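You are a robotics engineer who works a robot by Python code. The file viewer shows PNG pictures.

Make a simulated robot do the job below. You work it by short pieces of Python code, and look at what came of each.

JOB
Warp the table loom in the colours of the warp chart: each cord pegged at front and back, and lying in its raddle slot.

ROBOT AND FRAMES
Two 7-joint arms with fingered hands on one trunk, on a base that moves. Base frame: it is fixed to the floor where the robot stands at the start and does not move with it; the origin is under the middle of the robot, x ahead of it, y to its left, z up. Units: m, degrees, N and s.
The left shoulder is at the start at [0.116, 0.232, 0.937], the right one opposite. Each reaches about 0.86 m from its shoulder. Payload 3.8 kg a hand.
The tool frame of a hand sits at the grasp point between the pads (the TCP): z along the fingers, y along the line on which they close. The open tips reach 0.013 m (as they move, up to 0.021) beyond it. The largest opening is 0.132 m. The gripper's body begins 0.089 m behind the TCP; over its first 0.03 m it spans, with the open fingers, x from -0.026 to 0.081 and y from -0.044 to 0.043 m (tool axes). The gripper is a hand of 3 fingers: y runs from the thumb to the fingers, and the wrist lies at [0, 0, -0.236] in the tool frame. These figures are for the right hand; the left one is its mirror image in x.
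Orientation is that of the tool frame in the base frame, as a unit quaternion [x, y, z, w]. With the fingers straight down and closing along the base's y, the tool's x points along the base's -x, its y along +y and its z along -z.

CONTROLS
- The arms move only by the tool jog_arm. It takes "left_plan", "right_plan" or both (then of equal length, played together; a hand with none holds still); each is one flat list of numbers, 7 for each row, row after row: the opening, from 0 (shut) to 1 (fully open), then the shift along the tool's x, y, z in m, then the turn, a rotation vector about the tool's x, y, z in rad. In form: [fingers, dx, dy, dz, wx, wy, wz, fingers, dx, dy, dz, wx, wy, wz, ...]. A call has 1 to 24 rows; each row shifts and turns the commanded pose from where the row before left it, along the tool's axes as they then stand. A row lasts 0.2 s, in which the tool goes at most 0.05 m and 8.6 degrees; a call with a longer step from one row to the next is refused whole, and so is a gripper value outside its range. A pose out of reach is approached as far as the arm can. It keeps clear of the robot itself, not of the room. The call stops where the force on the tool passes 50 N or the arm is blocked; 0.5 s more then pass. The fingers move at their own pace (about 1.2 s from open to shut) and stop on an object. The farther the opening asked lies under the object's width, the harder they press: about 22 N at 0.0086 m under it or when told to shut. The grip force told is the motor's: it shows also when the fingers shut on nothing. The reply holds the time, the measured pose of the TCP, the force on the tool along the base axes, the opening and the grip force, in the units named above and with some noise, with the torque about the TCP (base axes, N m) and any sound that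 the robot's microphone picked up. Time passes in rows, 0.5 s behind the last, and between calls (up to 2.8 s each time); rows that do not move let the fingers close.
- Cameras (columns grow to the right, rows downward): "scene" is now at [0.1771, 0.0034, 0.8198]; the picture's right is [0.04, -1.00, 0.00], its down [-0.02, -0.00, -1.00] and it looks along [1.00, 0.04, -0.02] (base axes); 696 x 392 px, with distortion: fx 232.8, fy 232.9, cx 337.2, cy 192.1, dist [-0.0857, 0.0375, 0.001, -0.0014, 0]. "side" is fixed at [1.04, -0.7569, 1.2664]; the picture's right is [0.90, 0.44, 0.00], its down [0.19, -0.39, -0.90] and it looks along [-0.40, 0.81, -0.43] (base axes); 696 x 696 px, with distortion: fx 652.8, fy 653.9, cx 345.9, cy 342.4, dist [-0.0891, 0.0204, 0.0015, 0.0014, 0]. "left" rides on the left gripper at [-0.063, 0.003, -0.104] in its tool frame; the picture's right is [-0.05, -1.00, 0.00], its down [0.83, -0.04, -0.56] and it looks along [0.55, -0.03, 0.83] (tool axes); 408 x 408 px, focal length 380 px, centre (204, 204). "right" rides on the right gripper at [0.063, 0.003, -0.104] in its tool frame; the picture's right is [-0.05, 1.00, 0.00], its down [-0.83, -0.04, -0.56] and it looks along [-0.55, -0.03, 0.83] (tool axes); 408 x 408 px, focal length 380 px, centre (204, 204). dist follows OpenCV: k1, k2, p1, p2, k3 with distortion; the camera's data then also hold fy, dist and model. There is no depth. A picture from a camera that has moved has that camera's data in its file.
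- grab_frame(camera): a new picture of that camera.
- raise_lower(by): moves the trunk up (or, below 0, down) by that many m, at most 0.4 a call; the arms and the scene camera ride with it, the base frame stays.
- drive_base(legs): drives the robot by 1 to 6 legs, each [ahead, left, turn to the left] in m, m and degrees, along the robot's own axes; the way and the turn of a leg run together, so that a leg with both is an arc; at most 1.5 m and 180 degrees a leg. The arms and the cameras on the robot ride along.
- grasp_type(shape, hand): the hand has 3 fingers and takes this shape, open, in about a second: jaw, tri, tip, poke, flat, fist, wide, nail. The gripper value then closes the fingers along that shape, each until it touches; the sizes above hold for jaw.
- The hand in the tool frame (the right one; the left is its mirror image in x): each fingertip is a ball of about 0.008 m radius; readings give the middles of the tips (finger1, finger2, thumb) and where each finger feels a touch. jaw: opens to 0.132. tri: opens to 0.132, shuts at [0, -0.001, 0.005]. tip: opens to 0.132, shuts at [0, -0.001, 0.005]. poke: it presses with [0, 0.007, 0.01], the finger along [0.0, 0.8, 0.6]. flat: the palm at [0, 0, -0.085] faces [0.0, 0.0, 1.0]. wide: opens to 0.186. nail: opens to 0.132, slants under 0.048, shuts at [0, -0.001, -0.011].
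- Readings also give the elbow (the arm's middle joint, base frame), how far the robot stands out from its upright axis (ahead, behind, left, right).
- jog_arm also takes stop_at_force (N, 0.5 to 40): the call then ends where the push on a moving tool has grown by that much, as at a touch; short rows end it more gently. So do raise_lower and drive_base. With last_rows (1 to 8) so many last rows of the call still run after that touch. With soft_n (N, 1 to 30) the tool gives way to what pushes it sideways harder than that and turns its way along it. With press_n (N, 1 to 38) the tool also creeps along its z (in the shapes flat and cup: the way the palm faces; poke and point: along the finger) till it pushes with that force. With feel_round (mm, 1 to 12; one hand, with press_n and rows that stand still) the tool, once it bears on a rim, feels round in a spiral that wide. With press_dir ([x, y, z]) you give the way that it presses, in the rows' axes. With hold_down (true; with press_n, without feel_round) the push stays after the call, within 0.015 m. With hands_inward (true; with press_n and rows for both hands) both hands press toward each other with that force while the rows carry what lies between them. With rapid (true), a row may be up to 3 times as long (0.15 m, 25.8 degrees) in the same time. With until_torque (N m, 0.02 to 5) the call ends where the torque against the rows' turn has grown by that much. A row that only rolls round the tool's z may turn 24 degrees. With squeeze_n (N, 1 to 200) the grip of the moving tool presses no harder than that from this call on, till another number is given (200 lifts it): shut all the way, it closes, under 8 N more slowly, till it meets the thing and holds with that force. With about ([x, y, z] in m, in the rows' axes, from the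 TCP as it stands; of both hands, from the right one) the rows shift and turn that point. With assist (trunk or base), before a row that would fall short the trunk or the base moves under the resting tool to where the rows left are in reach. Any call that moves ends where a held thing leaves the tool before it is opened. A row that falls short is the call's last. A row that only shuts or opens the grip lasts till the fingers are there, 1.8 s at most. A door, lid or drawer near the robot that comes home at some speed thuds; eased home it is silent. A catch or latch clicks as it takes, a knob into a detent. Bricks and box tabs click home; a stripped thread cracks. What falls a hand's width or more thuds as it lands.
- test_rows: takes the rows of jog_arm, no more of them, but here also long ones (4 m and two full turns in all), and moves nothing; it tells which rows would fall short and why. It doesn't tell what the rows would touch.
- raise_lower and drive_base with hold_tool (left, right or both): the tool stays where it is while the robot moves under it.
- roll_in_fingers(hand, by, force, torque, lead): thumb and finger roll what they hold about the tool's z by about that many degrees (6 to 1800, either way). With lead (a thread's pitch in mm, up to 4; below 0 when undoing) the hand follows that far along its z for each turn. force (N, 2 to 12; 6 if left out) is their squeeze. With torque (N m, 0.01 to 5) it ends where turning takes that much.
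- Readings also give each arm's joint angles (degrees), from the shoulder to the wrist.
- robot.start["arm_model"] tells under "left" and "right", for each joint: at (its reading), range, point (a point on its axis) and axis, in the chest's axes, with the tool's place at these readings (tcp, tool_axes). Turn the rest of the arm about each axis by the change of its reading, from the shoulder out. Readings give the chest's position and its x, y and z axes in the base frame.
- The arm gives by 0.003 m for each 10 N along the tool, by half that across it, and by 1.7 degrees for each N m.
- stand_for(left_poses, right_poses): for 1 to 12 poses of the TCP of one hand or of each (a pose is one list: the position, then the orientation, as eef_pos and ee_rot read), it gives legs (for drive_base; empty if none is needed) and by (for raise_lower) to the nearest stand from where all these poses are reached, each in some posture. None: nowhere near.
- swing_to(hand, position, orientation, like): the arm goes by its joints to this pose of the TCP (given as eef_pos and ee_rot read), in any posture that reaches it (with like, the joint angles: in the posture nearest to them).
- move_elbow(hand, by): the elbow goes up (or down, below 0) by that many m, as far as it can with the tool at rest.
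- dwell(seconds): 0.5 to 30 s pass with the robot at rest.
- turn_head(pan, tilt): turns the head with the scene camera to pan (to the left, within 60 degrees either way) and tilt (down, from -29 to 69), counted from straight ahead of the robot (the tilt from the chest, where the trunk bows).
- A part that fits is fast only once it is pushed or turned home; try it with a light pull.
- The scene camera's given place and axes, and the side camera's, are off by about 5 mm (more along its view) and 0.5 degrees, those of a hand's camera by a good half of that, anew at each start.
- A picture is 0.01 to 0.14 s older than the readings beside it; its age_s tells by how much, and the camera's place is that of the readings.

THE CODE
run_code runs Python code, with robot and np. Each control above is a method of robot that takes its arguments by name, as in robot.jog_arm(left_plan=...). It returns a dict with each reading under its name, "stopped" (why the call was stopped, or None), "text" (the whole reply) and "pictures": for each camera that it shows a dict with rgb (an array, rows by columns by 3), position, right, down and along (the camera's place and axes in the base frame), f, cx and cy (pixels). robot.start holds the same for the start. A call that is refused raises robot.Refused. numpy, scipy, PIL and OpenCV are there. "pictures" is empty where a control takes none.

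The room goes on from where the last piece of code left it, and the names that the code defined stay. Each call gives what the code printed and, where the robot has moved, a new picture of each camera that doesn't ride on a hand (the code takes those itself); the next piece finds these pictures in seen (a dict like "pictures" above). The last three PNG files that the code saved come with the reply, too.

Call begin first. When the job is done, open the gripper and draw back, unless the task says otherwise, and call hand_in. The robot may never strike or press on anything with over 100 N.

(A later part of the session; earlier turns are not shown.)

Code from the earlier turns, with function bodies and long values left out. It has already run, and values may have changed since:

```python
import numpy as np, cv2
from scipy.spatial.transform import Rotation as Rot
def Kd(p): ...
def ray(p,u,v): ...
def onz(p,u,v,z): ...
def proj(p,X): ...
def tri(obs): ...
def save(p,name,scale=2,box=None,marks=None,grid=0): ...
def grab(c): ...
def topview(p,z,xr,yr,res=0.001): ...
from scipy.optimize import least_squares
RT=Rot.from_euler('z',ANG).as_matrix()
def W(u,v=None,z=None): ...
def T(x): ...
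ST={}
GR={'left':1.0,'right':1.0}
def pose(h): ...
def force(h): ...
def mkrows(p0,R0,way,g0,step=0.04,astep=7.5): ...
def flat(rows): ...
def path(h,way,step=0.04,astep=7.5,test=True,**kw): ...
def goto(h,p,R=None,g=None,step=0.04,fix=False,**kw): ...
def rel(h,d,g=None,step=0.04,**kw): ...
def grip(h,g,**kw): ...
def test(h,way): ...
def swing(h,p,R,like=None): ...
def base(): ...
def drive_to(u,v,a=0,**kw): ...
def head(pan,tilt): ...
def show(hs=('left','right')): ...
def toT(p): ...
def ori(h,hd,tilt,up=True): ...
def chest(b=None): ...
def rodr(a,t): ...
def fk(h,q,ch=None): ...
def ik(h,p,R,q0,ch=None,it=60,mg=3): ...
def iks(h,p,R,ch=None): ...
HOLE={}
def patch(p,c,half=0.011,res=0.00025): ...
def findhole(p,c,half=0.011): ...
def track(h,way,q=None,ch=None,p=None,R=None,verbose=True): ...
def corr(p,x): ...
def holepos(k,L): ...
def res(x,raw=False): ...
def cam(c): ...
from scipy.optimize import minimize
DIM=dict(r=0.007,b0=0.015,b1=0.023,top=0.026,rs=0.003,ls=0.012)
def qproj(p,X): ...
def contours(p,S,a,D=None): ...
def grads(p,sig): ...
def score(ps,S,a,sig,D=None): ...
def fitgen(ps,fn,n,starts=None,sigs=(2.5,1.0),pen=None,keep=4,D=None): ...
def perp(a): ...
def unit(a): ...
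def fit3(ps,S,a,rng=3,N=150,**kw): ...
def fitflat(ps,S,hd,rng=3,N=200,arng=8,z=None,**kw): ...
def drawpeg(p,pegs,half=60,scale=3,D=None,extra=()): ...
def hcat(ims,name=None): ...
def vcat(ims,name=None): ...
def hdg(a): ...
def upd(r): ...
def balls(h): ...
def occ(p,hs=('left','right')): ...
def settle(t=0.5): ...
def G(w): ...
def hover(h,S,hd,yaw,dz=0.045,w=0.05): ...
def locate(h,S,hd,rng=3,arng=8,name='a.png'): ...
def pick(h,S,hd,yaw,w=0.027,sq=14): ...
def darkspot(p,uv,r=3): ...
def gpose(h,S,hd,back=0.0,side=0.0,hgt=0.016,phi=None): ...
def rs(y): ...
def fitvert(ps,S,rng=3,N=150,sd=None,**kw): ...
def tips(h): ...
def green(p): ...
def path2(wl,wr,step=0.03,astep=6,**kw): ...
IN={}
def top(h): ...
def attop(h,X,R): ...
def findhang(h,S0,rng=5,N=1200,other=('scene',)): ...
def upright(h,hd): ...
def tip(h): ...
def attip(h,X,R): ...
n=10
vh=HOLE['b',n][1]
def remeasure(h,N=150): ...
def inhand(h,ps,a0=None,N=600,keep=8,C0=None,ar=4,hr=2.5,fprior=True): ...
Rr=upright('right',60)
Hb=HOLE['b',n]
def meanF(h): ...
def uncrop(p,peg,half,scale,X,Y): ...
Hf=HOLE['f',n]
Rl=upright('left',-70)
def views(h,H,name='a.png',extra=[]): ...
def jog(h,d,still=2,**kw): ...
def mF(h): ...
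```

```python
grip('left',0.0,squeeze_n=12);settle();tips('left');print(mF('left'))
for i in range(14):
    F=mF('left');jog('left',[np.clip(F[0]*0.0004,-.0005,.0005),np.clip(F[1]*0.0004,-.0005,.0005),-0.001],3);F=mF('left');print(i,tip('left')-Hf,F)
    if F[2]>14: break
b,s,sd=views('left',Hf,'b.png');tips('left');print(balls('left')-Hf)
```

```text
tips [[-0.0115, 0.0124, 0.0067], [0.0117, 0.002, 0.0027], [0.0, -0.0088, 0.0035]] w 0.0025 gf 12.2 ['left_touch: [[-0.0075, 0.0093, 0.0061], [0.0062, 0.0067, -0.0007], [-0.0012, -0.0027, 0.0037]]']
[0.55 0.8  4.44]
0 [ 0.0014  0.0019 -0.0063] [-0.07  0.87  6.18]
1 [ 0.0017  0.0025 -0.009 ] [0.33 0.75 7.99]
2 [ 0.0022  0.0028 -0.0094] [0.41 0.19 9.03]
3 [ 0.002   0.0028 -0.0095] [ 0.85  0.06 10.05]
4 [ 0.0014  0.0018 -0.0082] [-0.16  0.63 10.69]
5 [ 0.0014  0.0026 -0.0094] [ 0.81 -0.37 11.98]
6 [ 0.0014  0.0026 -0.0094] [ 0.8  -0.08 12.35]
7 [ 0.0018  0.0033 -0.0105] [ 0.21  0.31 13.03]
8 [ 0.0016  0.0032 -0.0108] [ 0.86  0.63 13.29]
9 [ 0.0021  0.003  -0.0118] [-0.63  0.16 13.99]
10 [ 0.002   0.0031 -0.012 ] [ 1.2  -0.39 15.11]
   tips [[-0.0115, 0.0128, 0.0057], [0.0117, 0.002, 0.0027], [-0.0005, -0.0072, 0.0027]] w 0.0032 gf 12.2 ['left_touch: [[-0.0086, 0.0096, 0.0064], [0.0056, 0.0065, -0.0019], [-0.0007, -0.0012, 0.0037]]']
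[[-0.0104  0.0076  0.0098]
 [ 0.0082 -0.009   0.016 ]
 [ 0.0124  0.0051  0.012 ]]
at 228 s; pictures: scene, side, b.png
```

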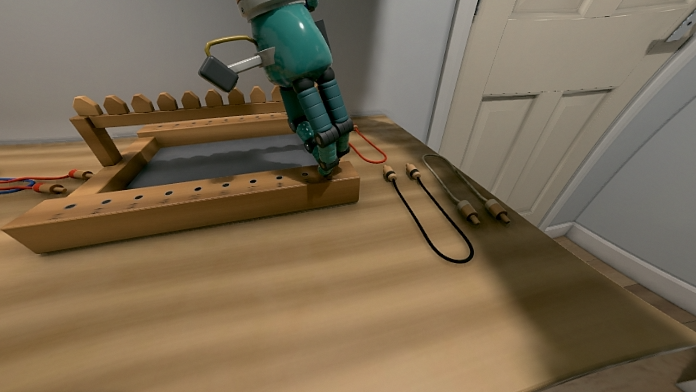

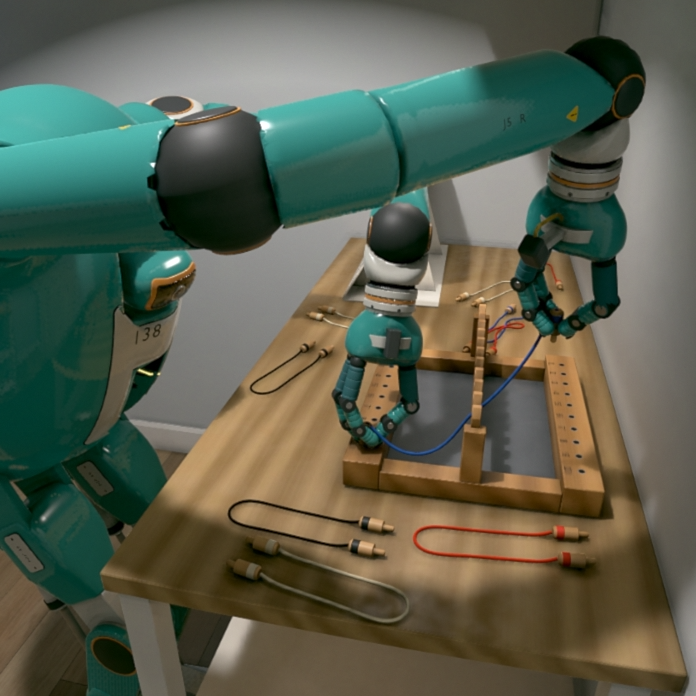

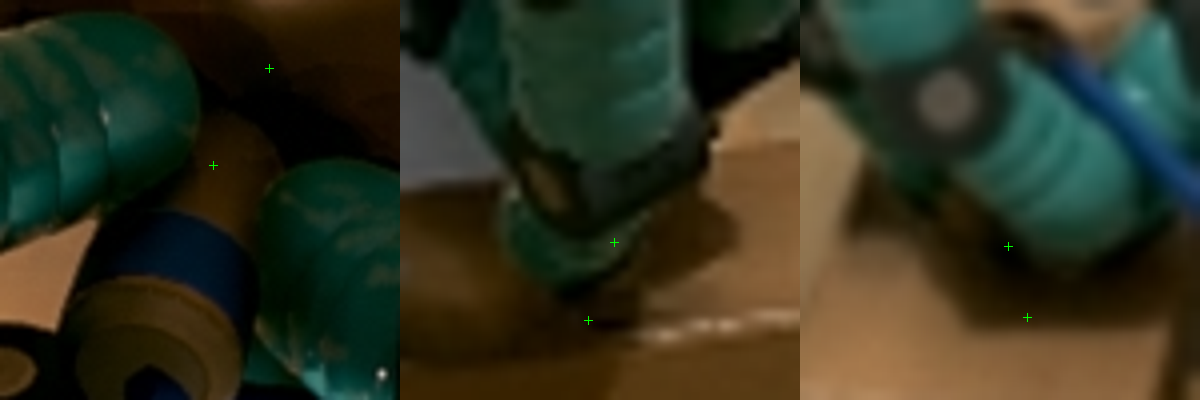

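```python
for i in range(8):
    F=mF('left')
    if F[2]<1.5: break
    jog('left',[0,0,min(0.006,F[2]*0.0005)],3);print(mF('left'))
grip('left',G(0.035));settle();tips('left')
P,R=pose('left')
goto('left',P+[-0.005,0.02,0.02],R,step=0.006);settle()
a=occ(cam('left'),('left',))
goto('left',P+[-0.03,0.06,0.03],ori('left',-60,40,False),step=0.01);settle()
b=occ(cam('left'),('left',));s=cam('scene');sd=cam('side')
S,ax,sc,xx=fit3([b,sd,s],Hf,[0,0,-1],rng=1.5);print(S-Hf,ax,sc)
hcat([drawpeg(a,[(Hf,np.array([0,0,-1.]))],50,4),drawpeg(b,[(Hf,np.array([0,0,-1.]))],40,5),drawpeg(s,[(Hf,np.array([0,0,-1.]))],20,10),drawpeg(sd,[(Hf,np.array([0,0,-1.]))],20,10)],'a.png')
```

```text
[ 1.46 -2.17  5.77]
[ 0.69 -2.72  0.53]
   tips [[-0.0117, 0.0261, 0.0046], [0.0119, 0.0262, 0.005], [0.0, -0.027, 0.0037]] w 0.0353 gf 0.2 []
[-0.0017  0.003   0.0013] [-0.1354  0.191  -0.9722] 0.4075959841935249
at 235 s; pictures: scene, side, a.png
```

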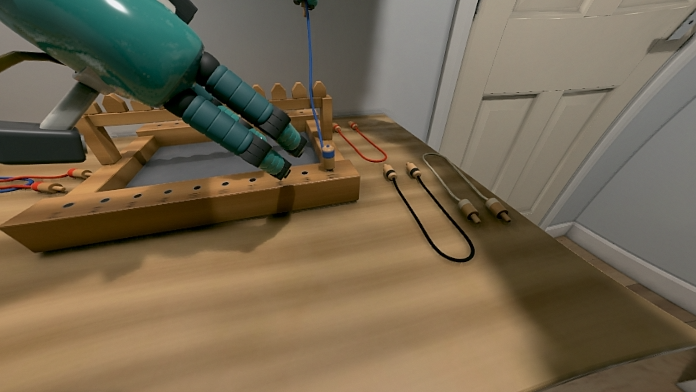

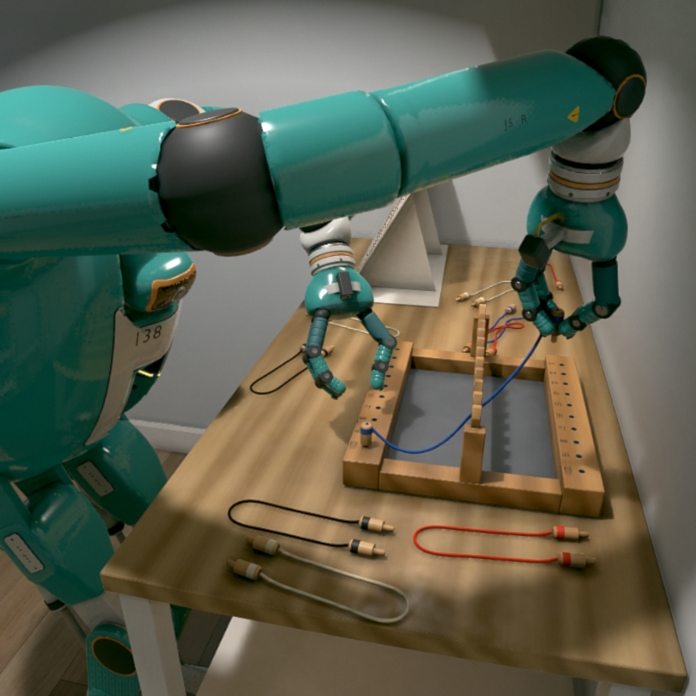

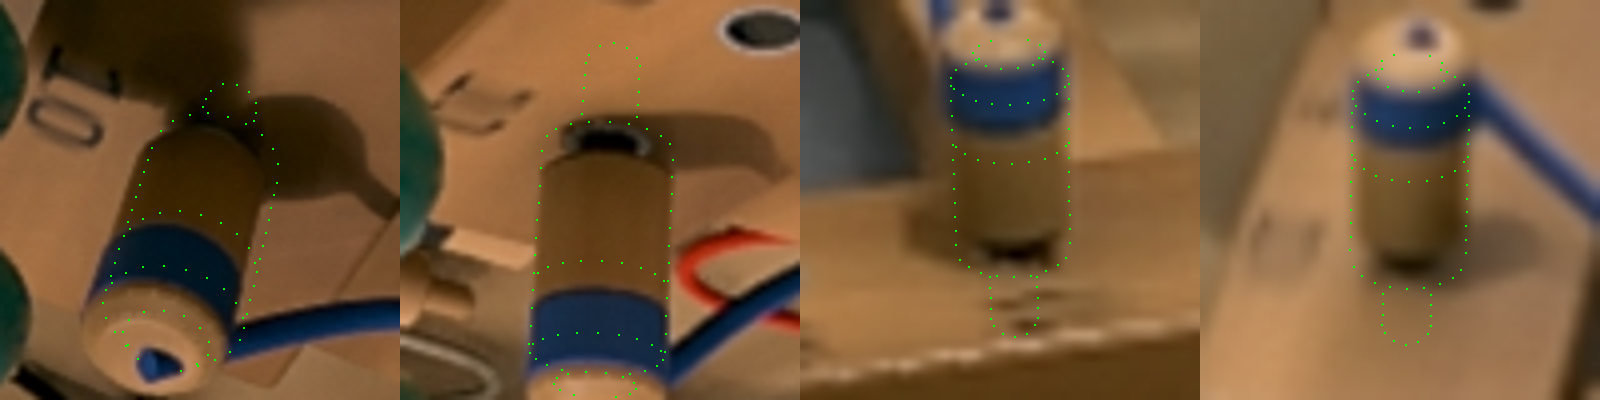

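```python
goto('left',[-0.22,0.0,0.95],ori('left',0,0,False))
head(0,10)
v=[]
for sh in ('poke','fist'):
    upd(robot.grasp_type(shape=sh,hand='left'));settle();print(sh,ST['left_fingertips'],ST['left_width'])
    s=cam('scene');u,w=proj(s,pose('left')[0]+[0,0,0.03])
    v.append(vcat([save(s,None,2.5,(u-90,w-90,u+90,w+70)),save(cam('left'),None,1.1)]))
upd(robot.grasp_type(shape='jaw',hand='left'));grip('left',0.0,squeeze_n=200);settle();print(ST['left_fingertips'],ST['left_grip_force'])
s=cam('scene');v.append(vcat([save(s,None,2.5,(u-90,w-90,u+90,w+70)),save(cam('left'),None,1.1)]))
hcat(v,'a.png')
```

```text
!! left hand out of reach, approached as far as the arm can: row 8 (row 8: joint 6, 7 at its end (1 is at the shoulder); short by 0.013 m and 7.0 degrees)
poke [[-0.0121, 0.0165, -0.021], [0.0123, 0.0172, -0.0199], [0.0, 0.0265, -0.0159]] 0.0001
fist [[-0.012, -0.0344, -0.0747], [0.0124, -0.0335, -0.0752], [-0.0006, 0.0082, -0.0064]] 0.0001
[[-0.0119, -0.0286, -0.0185], [0.0117, -0.0279, -0.018], [-0.0005, -0.001, 0.0032]] 22.1
at 251 s; pictures: scene, side, a.png
```

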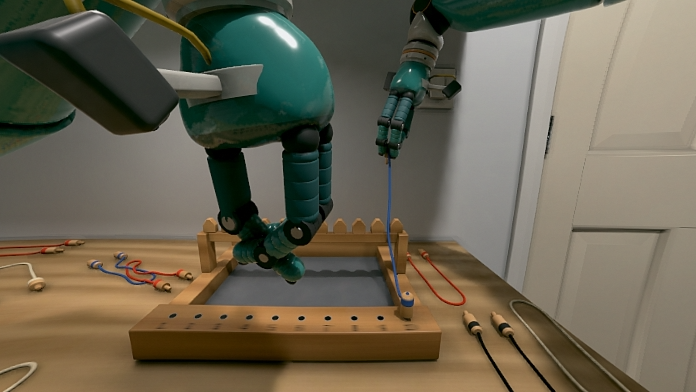

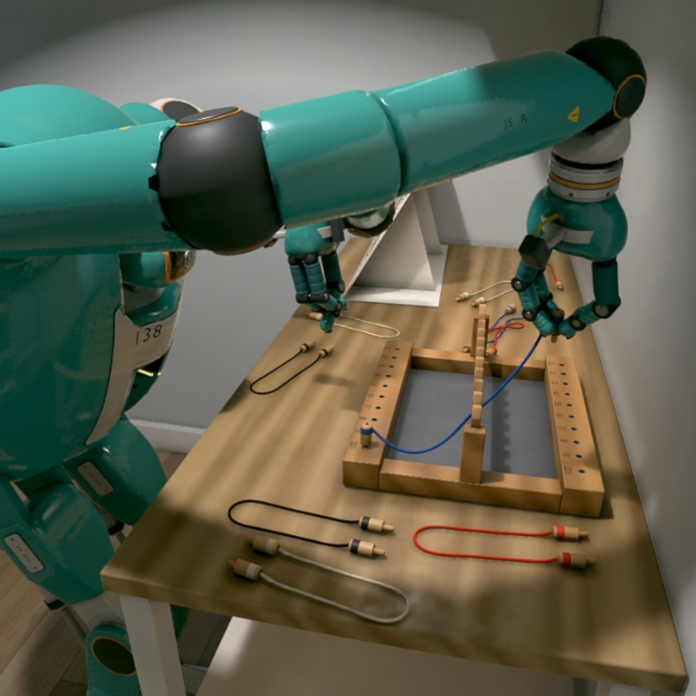

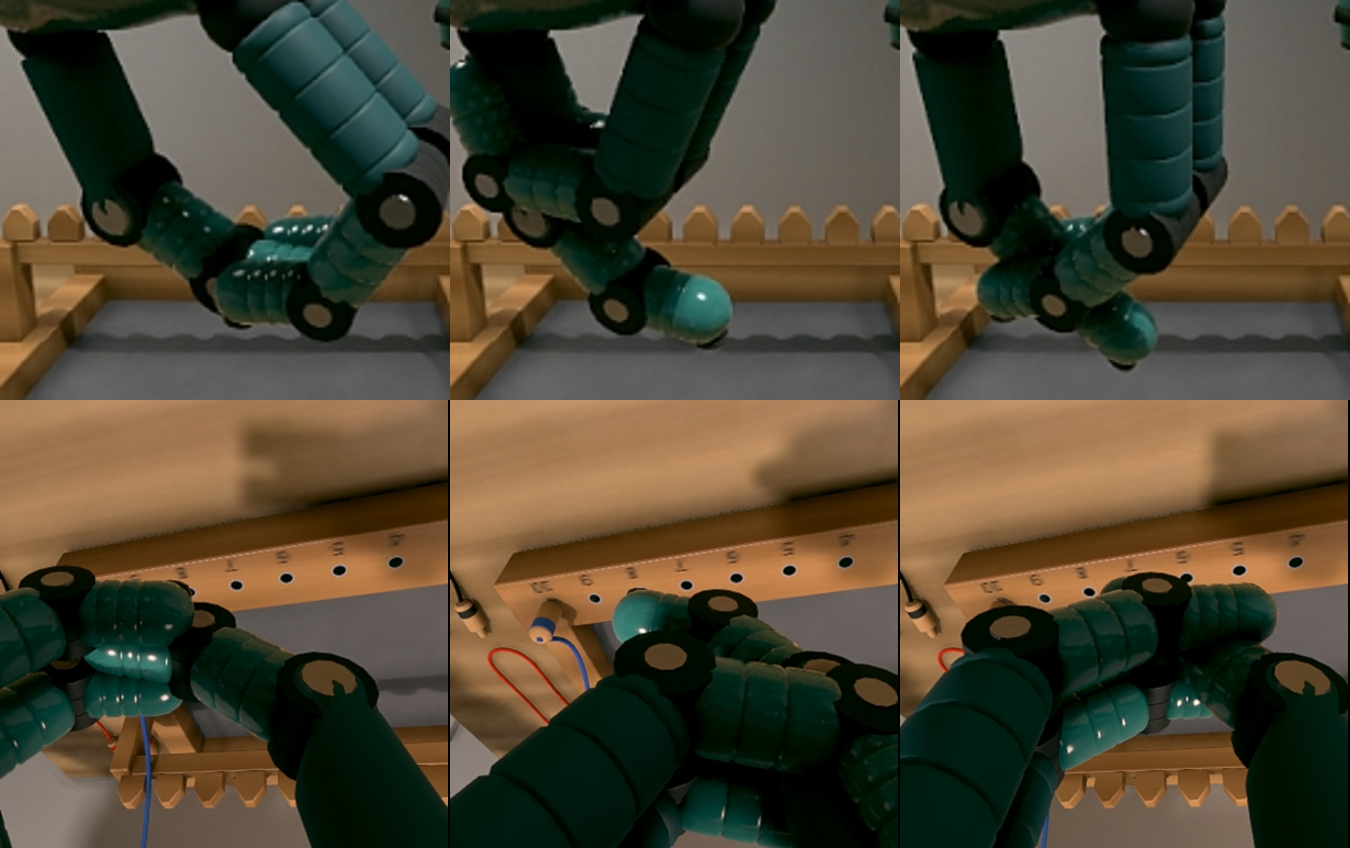

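```python
show('left')
grip('left',1.0);settle(1);tips('left')
v=[]
upd(robot.grasp_type(shape='poke',hand='left'));settle(1);tips('left')
s=cam('scene');v.append(vcat([save(s,None,2.5,(u-90,w-90,u+90,w+70)),save(cam('left'),None,1.1)]))
grip('left',1.0);settle(1);tips('left')
s=cam('scene');v.append(vcat([save(s,None,2.5,(u-90,w-90,u+90,w+70)),save(cam('left'),None,1.1)]))
hcat(v,'a.png')
```

```text
left p [-0.1986 -0.0203  0.925 ] x [ 0.94 -0.28  0.2 ] z [ 0.17 -0.14 -0.98] w 0.0 gf 22.1 F [ 0.3  0.3 -0.4] q [81.8, 34.5, -42.1, 131.6, -106.7, 115.2, 172.6] elb [-0.2   0.27  1.01]
base [-0.565 -0.049  0.   ] trunk [-0.417, 0.065] t 250.1
   tips [[-0.0116, 0.0732, 0.0064], [0.0119, 0.0745, 0.0062], [-0.0003, -0.0752, 0.0044]] w 0.1315 gf 0.1 []
   tips [[-0.0118, 0.0157, -0.0209], [0.012, 0.0166, -0.0217], [-0.0005, 0.0282, -0.0172]] w 0.0002 gf 0.0 []
   tips [[-0.0118, 0.0157, -0.0209], [0.012, 0.0166, -0.0217], [-0.0005, 0.0282, -0.0172]] w 0.0002 gf 0.2 []
at 259 s; pictures: scene, side, a.png
```

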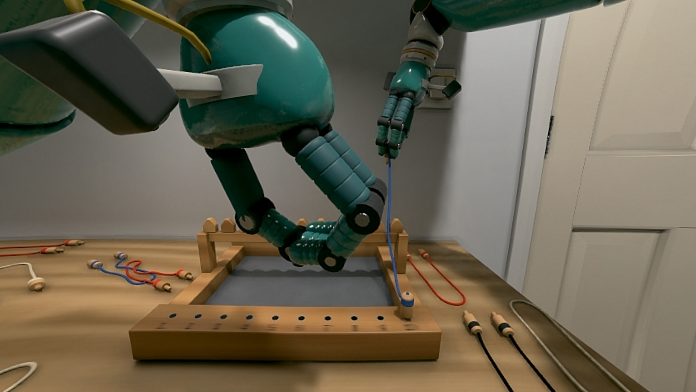

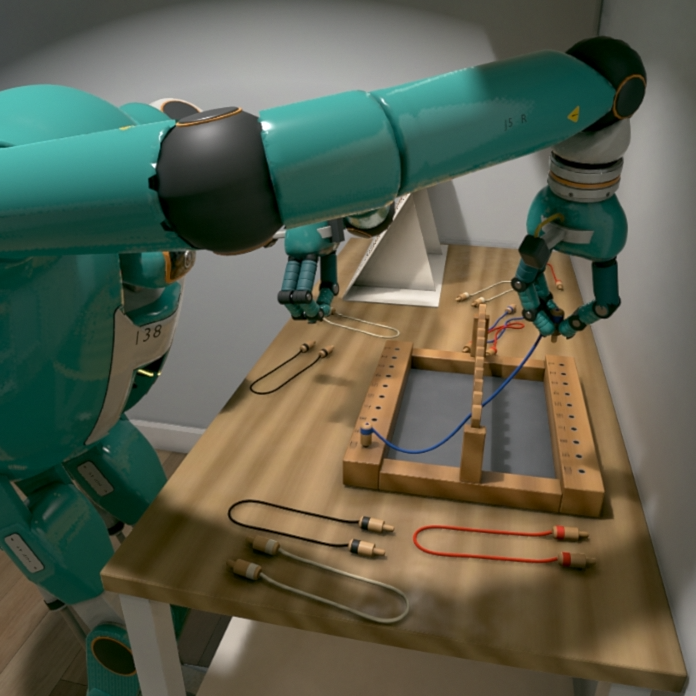

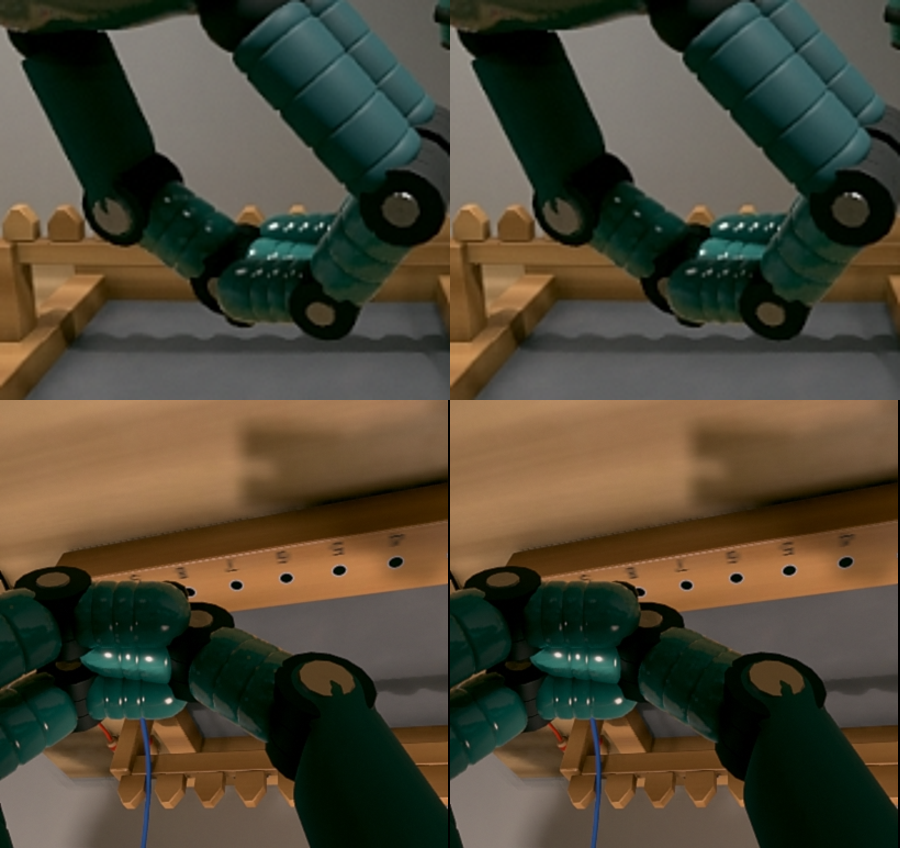

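```python
upd(robot.grasp_type(shape='jaw',hand='left'));grip('left',1.0);settle();tips('left')
goto('left',[-0.16,-0.03,0.93],ori('left',-70,5,False));upd(robot.move_elbow(hand='left',by=0.1))
grip('left',0.1);grip('left',0.0,squeeze_n=20);settle();tips('left')
def pocket(h):
    f=np.array(ST[h+'_fingertips']);c=least_squares(lambda c:np.linalg.norm(f[:,:2]-c[:2],axis=1)-c[2],[0,0.003,0.012]).x
    return np.array([c[0],c[1],f[:,2].mean()]),c[2]
pk,rad=pocket('left');print(pk,rad)
Rp=ori('left',-75,0,False)
goto('left',Hf+[0,0,0.06]-Rp@pk,Rp,step=0.02);goto('left',Hf+[0,0,0.042]-Rp@pk,Rp,step=0.006);show('left')
def pkpos(h): P,R=pose(h);return P+R@pk
head(-15,35)
for i in range(30):
    jog('left',[0,0,-0.0015],3);F=mF('left');print(i,((pkpos('left')-Hf)*1000).round(1),F)
    if F[2]>22: break
tips('left')
b,s,sd=views('left',Hf+[0,0,0.008],'b.png')
```

```text
tips [[-0.0117, 0.0742, 0.0054], [0.0117, 0.0743, 0.005], [0.0006, -0.0748, 0.0039]] w 0.1321 gf 0.0 []
   tips [[-0.0125, 0.0014, 0.0038], [0.0115, 0.0017, 0.0039], [0.0003, -0.0015, 0.0014]] w 0.0001 gf 20.2 []
[-0.0008  0.0235  0.003 ] 0.024981561684943258
left p [-0.1006 -0.1265  0.8657] x [ 0.26 -0.96  0.  ] z [ 0.  0. -1.] w 0.0001 gf 19.9 F [-0.7  0.7  1.2] q [114.4, 25.7, -84.8, 84.9, -84.6, 80.2, 98.2] elb [-0.17  0.16  1.15]
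base [-0.565 -0.049  0.   ] trunk [-0.417, 0.065] t 271.6
0 [-0.2 -0.1 39.9] [-0.   -0.55 -0.26]
1 [ 0.  -0.8 39.1] [ 0.08 -0.05 -0.06]
2 [ 1.1  0.7 36.4] [-0.02  0.14 -0.13]
3 [ 0.5 -0.6 36.3] [-0.06 -0.03 -0.21]
4 [ 1.8  0.1 33.9] [-0.07  0.07  0.3 ]
5 [ 1.6 -0.3 33.3] [-0.16 -0.08 -0.01]
6 [ 0.8  0.3 31.5] [-0.36  0.01  0.06]
7 [ 0.9 -1.3 29.2] [ 0.4  -0.07 -0.27]
8 [ 1.6  0.4 28.3] [-0.07  0.15 -0.16]
9 [ 0.9 -0.4 26.9] [ 0.28 -0.19 -0.09]
10 [ 0.3 -0.5 25.2] [ 0.32  0.02 -0.17]
11 [ 1.7 -0.  24. ] [-0.19  0.23  0.32]
12 [ 1.  -0.2 23.8] [0.08 0.03 0.92]
13 [ 1.6 -1.  21.4] [0.15 0.52 2.68]
14 [ 1.7 -1.2 21.1] [0.43 0.58 4.26]
15 [ 1.   0.1 21.7] [0.79 0.4  7.06]
16 [ 1.6  0.  20.1] [0.6  0.73 5.67]
   !! heard: snap
17 [ 0.4  0.5 18.2] [0.87 0.94 5.47]
18 [ 1.7  0.5 16.9] [0.18 1.46 7.18]
19 [ 1.6  0.6 16.7] [ 0.7   1.9  10.07]
20 [ 1.7  0.8 16.5] [ 0.73  2.18 12.73]
21 [ 1.6  0.8 16.4] [ 0.98  2.76 16.49]
22 [ 1.2 -0.3 16.9] [ 0.1   3.79 18.04]
23 [ 1.4 -0.2 16.8] [-0.3   3.87 20.39]
24 [ 1.4 -0.1 16.5] [ 1.12  4.19 23.33]
   tips [[-0.0116, 0.0016, 0.0026], [0.0118, 0.0009, 0.0041], [0.0003, -0.0015, 0.0014]] w 0.0001 gf 20.2 ['left_touch: [[-0.0065, 0.0218, -0.0051], [0.0058, 0.0215, -0.0043], -]']
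at 295 s; pictures: scene, side, b.png
```

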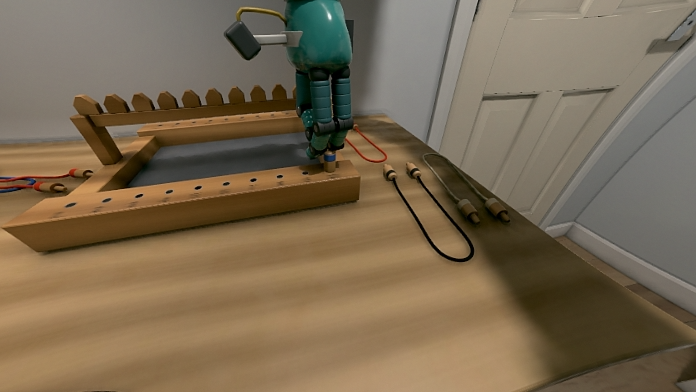

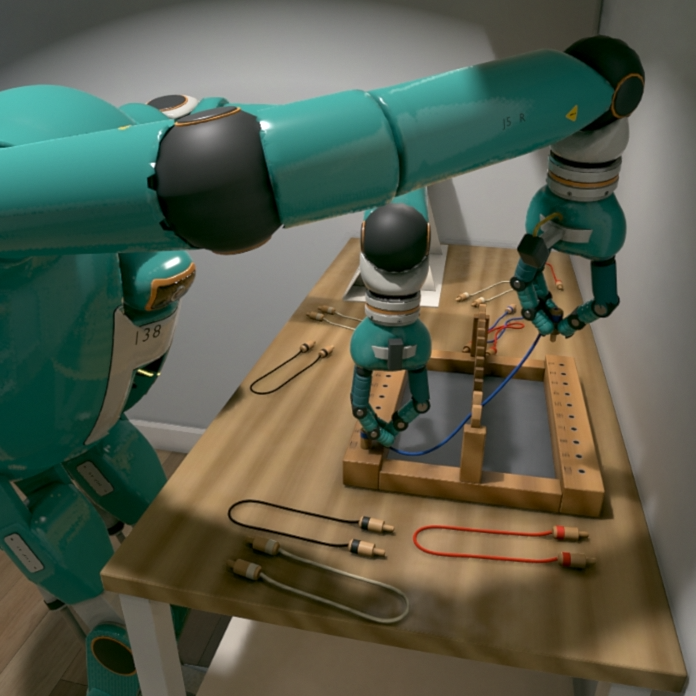

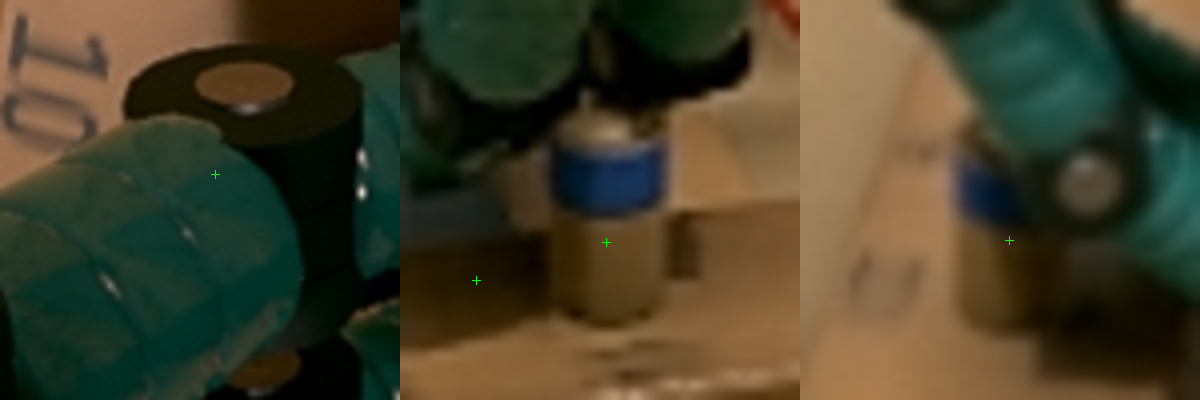

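```python
jog('left',[0,0,0.02]);jog('left',[0,0,0.03]);grip('left',G(0.08));settle();tips('left')
CV=[]
for hd_,tl,bk_,up_ in ((-70,35,0.03,0.03),(-100,25,0.015,0.04),(-45,45,0.04,0.02)):
    P_,R_=gpose('left',Hf,hd_,back=bk_,side=up_,phi=tl);goto('left',P_,R_,step=0.02);settle();CV.append(occ(cam('left'),('left',)))
show('left')
dn=np.array([0,0,-1.])
ks=['r','b0','b1','top','rt']
for p in CV:
    D=dict(DIM);D['ls']=0.0035;D['rs']=0.0001
    S,a,sc,xx=fitvert([p],Hf,rng=1,D=D,sd=1.0);print((S-Hf)*1000,sc)
    def f(x):
        D2=dict(D)
        for k,v in zip(ks,x[3:]): D2[k]=D[k]+v*1e-3
        return -score([p],S+x[:3]*1e-3,dn,1.0,D2)+0.01*np.sum(((S-Hf)*1e3+x[:3])**2)
    o=minimize(f,np.zeros(8),method='Nelder-Mead',options=dict(initial_simplex=np.vstack([np.zeros(8),np.eye(8)*.4]),maxfev=2500))
    print('  ',o.fun,(S-Hf)*1e3+o.x[:3],{k:round(float(D[k]*1e3+v),2) for k,v in zip(ks,o.x[3:])});p['S']=S
hcat([drawpeg(p,[(p['S'],dn)],55,4) for p in CV],'a.png')
```

```text
tips [[-0.0117, 0.048, 0.0047], [0.0123, 0.0483, 0.0052], [0.0001, -0.0494, 0.0036]] w 0.0793 gf 0.1 []
left p [-0.1536 -0.104   0.8592] x [ 0.5  -0.5   0.71] z [ 0.5  -0.5  -0.71] w 0.0793 gf 0.0 F [-0.  -0.2 -0.4] q [84.6, 43.6, -75.4, 134.9, -151.6, 73.4, 158.6] elb [-0.21  0.31  1.02]
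base [-0.565 -0.049  0.   ] trunk [-0.417, 0.065] t 307.4
[-0.6833 -0.6963  0.2726] 0.4466728208212663
   -0.470618005044885 [-0.5682 -0.4343  0.2676] {'r': 6.57, 'b0': 15.5, 'b1': 22.22, 'top': 26.23, 'rt': 4.87}
[-0.102   0.1823 -0.1334] 0.4809420997345833
   -0.5206873326458655 [ 0.2029  0.3941 -0.3858] {'r': 6.75, 'b0': 15.08, 'b1': 23.63, 'top': 26.1, 'rt': 1.5}
[-0.7871 -1.0638  0.3761] 0.437991645222556
   -0.47240063023441375 [-0.7497 -0.9228  0.2565] {'r': 6.51, 'b0': 15.26, 'b1': 21.53, 'top': 26.58, 'rt': 4.85}
at 307 s; pictures: scene, side, a.png
```

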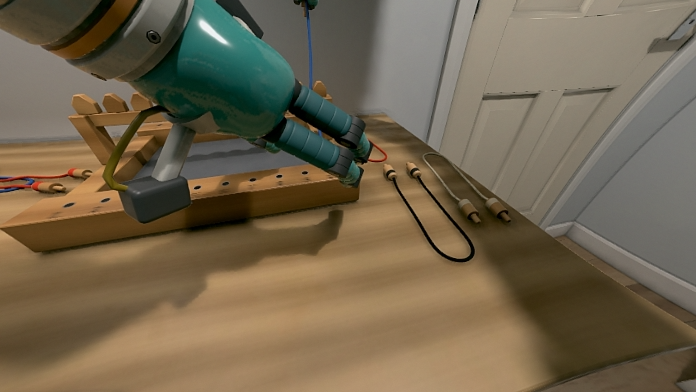

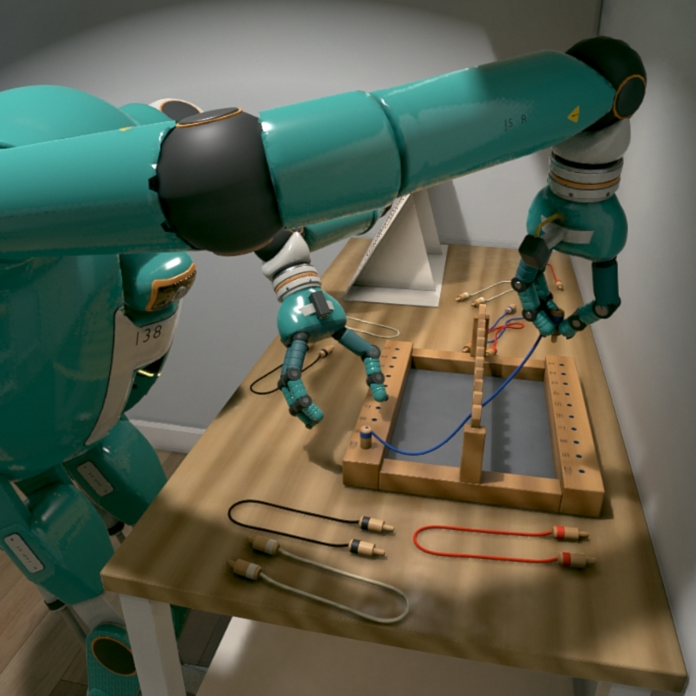

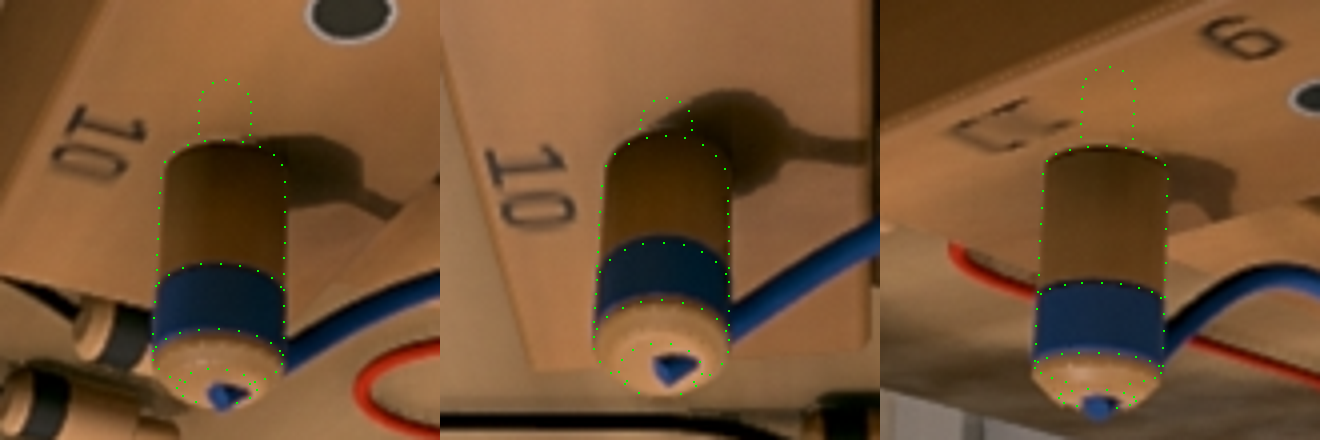

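```python
DIM.update(r=0.0068,b0=0.0152,b1=0.0228,top=0.0263,rt=0.0046)
goto('left',[-0.17,-0.02,0.95],ori('left',-80,30,False),G(0.11));upd(robot.move_elbow(hand='left',by=0.1))
Rr=upright('right',35)
goto('right',*attip('right',[0.06,vh,0.96],Rr),step=0.02)
drive_to(-0.54,-0.07,0)
wr=[attip('right',Hb+[0,0,0.06],Rr)]
wl=[([0.0,0.0,0.98],ori('left',-85,30,False)),([0.10,-0.04,0.91],ori('left',-80,30,False))]
track('right',wr+[attip('right',Hb-[0,0,0.012],Rr)]);track('left',wl)
path('right',wr,step=0.02);path('left',wl,step=0.03);settle();show()
l=occ(cam('left'));b=occ(cam('right'));sd=occ(cam('side'))
P,R=pose('right');St,at=IN['right']
S4,a4,sc,xx=fit3([l,sd],P+R@St,R@at,rng=1.5,N=400);print(R.T@(S4-P),R.T@a4,sc)
vcat([hcat([drawpeg(l,[(S4,a4)],45,5),drawpeg(b,[(S4,a4)],56,4),drawpeg(sd,[(S4,a4)],28,8)]),hcat([save(l,None,1.3),save(b,None,1.3)])],'a.png')
```

```text
[ 111   18  -73   19   93  -90 -101] 0.0002 elb [-0.15 -0.24  1.14] wr [ 0.13 -0.15  1.14]
   [ 106   12  -67   11   85  -84 -105] 0.0016 elb [-0.16 -0.22  1.1 ] wr [ 0.13 -0.15  1.07]
   [109  64 -79  95 -64  62  56] 0.0 elb [-0.2   0.35  1.19] wr [-0.01  0.12  1.18]
   [103  44 -77  65 -68  63  48] 0.0 elb [-0.16  0.26  1.13] wr [0.08 0.08 1.11]
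left p [ 0.0986 -0.0395  0.9086] x [ 0.15 -0.85  0.5 ] z [ 0.09 -0.49 -0.86] w 0.1087 gf 0.1 F [-0.2  0.   0.5] q [109.6, 45.4, -89.8, 66.0, -56.8, 56.2, 44.4] elb [-0.16  0.25  1.16]
right p [ 0.1305 -0.1352  0.9061] x [-0.82 -0.57 -0.02] z [-0.02  0.06 -1.  ] w 0.0052 gf 6.3 F [ 0.1  0.1 -0.3] q [112.0, 16.5, -75.5, 15.9, 95.3, -89.8, -102.0] elb [-0.15 -0.24  1.14]
base [-0.53  -0.068  0.   ] trunk [-0.423, 0.059] t 318.1
[-0.0004  0.0053  0.0143] [ 0.0657 -0.055   0.9963] 0.3096070308815787
at 318 s; pictures: scene, side, a.png
```

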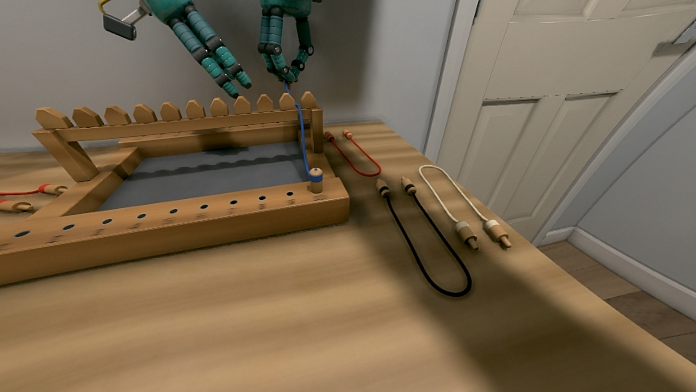

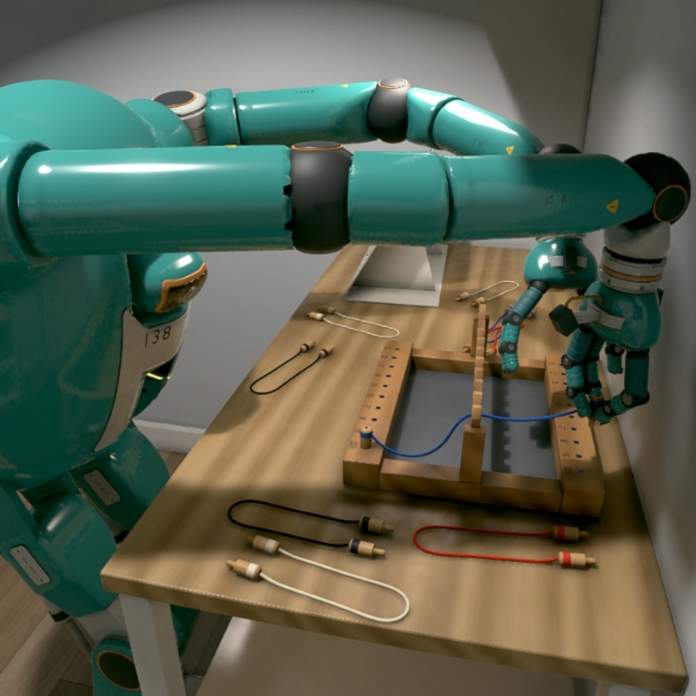

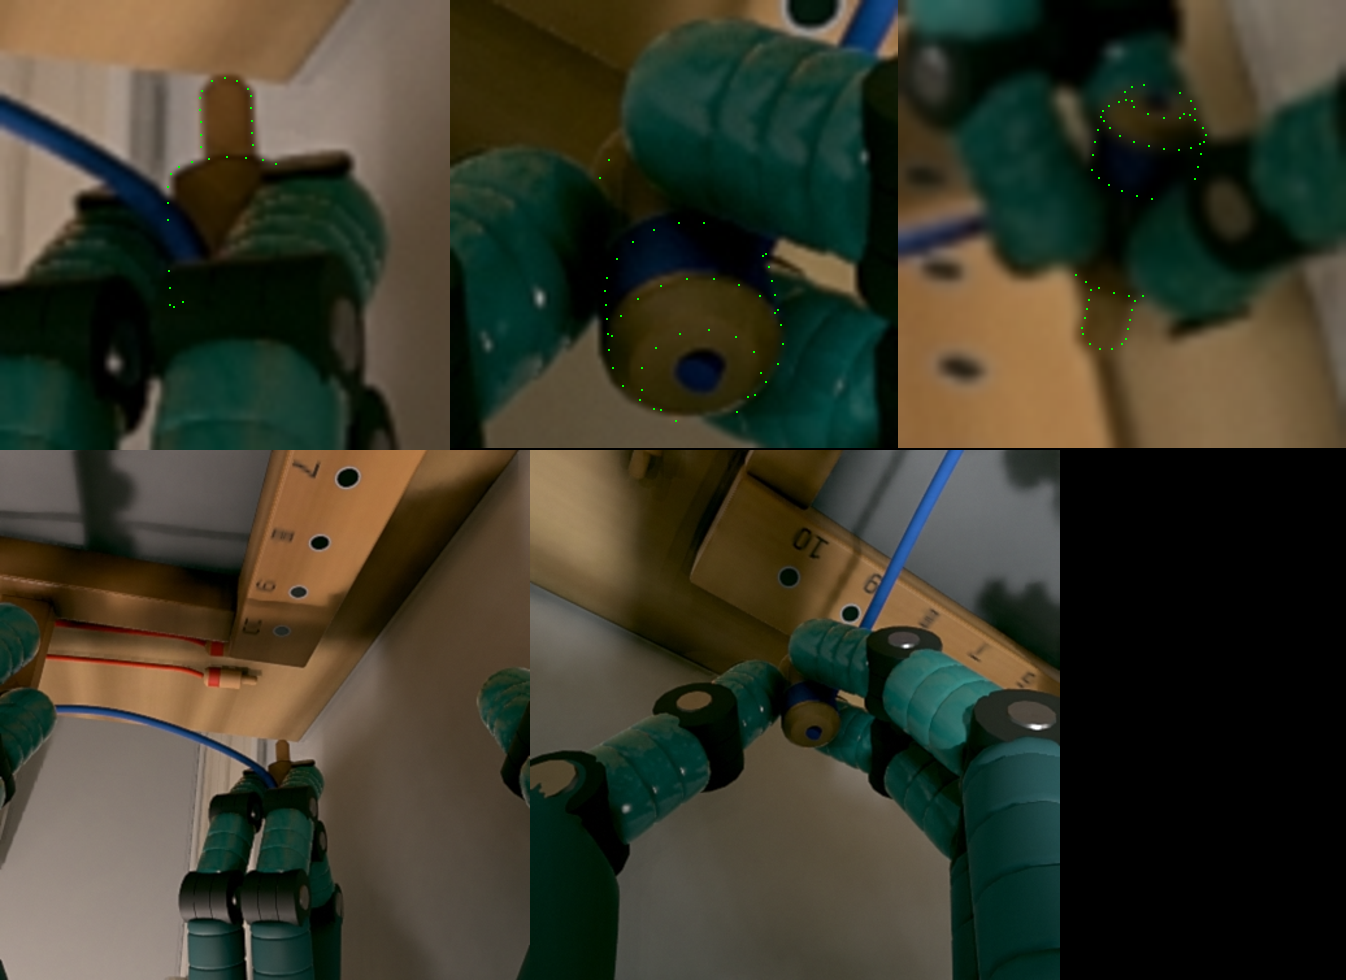

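```python
S4,a4,sc,xx=fit3([l,sd,b],S4,a4,rng=0.7,N=100);print(R.T@(S4-P),R.T@a4,sc)
IN['right']=(R.T@(S4-P),R.T@a4)
Rr=Rot.from_euler('y',-2.5,degrees=True).as_matrix()@upright('right',35)
track('right',[attip('right',Hb-[0,0,0.014],Rr)])
path2([([0.10,-0.04,0.865],ori('left',-80,30,False),G(0.10))],[attip('right',Hb+[0,0,0.012],Rr)],step=0.012)
E=[]
for i in range(3):
    jog('right',[0,0,-0.002],2);E.append(tip('right')-Hb)
print(np.array(E));show('right')
def views2(h,H,name='a.png'):
    o=[];t=tip(h);ps=[cam('left'),cam('right'),cam('side')]
    for p,half,scl in zip(ps,(28,56,22),(8,4,10)):
        u,w=proj(p,H+[0,0,0.005]);o.append(save(p,None,scl,(int(u)-half,int(w)-half,int(u)+half,int(w)+half),marks=[proj(p,H),proj(p,t)]))
    hcat(o,name);return ps
ps=views2('right',Hb)
```

```text
[-0.0003  0.0055  0.0143] [ 0.0435 -0.0303  0.9986] 0.32750026459707765
   [103  24 -74  38  88 -80 -90] 0.0001 elb [-0.15 -0.3   1.1 ] wr [ 0.11 -0.15  1.07]
[[-0.0001  0.0001  0.0091]
 [ 0.001  -0.0005  0.0089]
 [-0.0009 -0.0001  0.0069]]
right p [ 0.1266 -0.1365  0.8533] x [-0.82 -0.57 -0.08] z [ 0.06  0.05 -1.  ] w 0.0052 gf 5.7 F [-0.9  0.4 -0.2] q [104.8, 25.8, -76.4, 39.9, 90.5, -80.4, -89.0] elb [-0.15 -0.3   1.11]
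base [-0.53  -0.068  0.   ] trunk [-0.423, 0.059] t 321.4
at 321 s; pictures: scene, side, a.png
```

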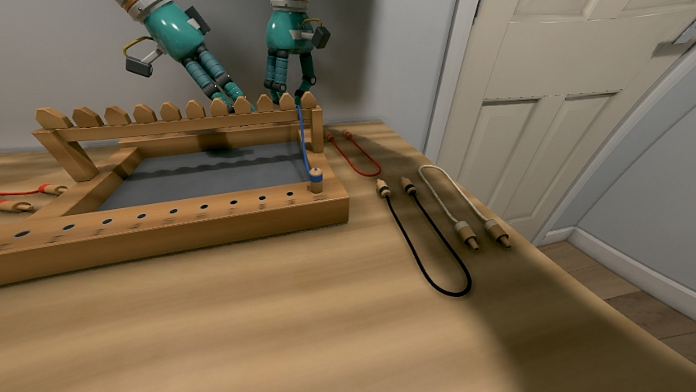

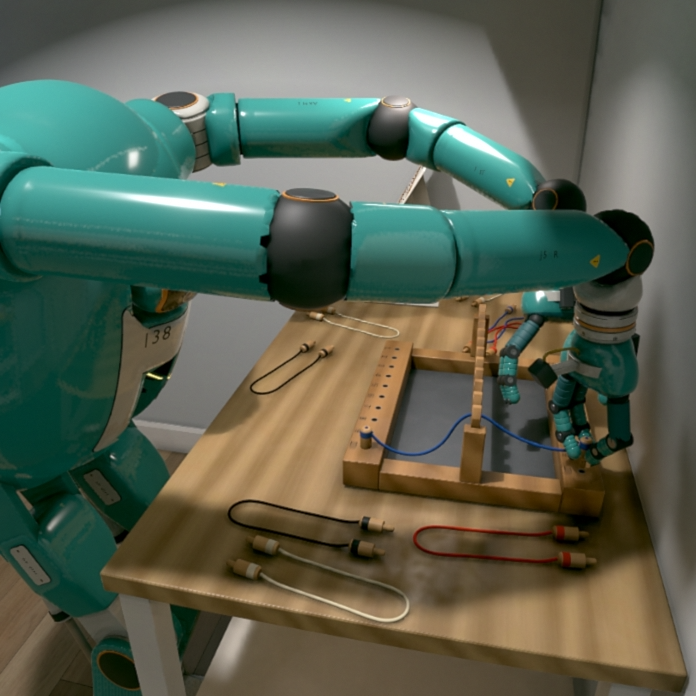

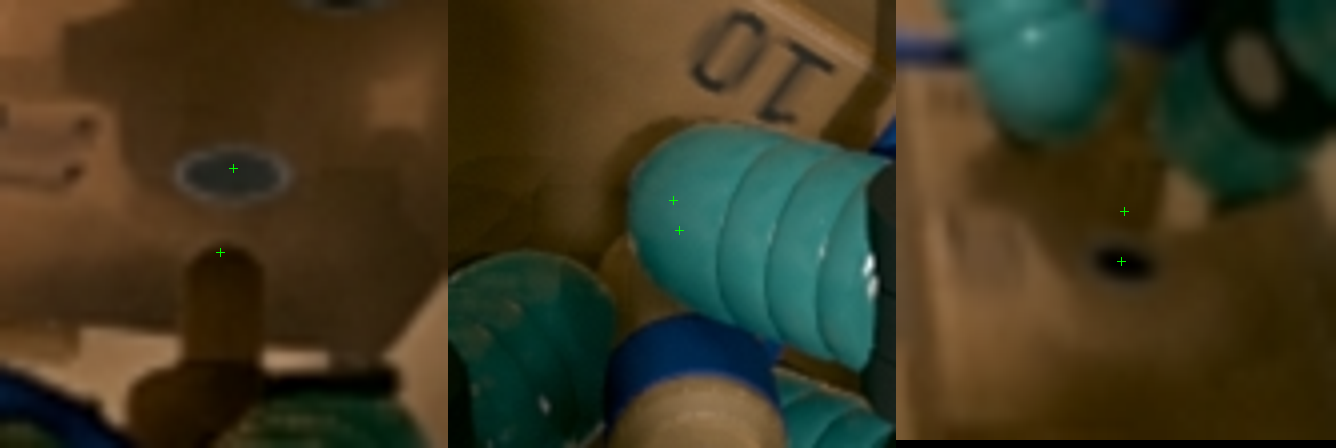

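```python
def feed(h,H,n=20,fmax=1.3,step=0.001,gain=0.0007):
    F=np.zeros(3)
    for i in range(n):
        lat=np.where(np.abs(F[:2])>0.3,np.clip(F[:2]*gain,-.0006,.0006),0)
        jog(h,[lat[0],lat[1],-step],4);F=mF(h);print(i,((tip(h)-H)*1000).round(1),F)
        if F[2]>fmax: break
    return F
jog('right',[0.0003,0,-0.003],2)
feed('right',Hb,14)
ps=views2('right',Hb)
```

```text
0 [ 0.3 -0.6  2. ] [-0.08 -0.19 -0.04]
1 [0.5 0.4 1.3] [ 0.07  0.07 -0.14]
2 [1. 0. 1.] [-0.08 -0.03 -0.23]
3 [ 0.6  0.9 -0.9] [ 0.12 -0.08 -0.5 ]
4 [ 0.5 -0.4 -1.5] [0.23 0.43 0.36]
5 [ 0.2  0.4 -2.7] [0.22 0.34 0.9 ]
6 [ 0.1  0.5 -3.2] [ 0.   -0.03  1.17]
7 [-0.2  0.  -2.7] [ 0.3  -0.19  2.54]
at 331 s; pictures: scene, side, a.png
```

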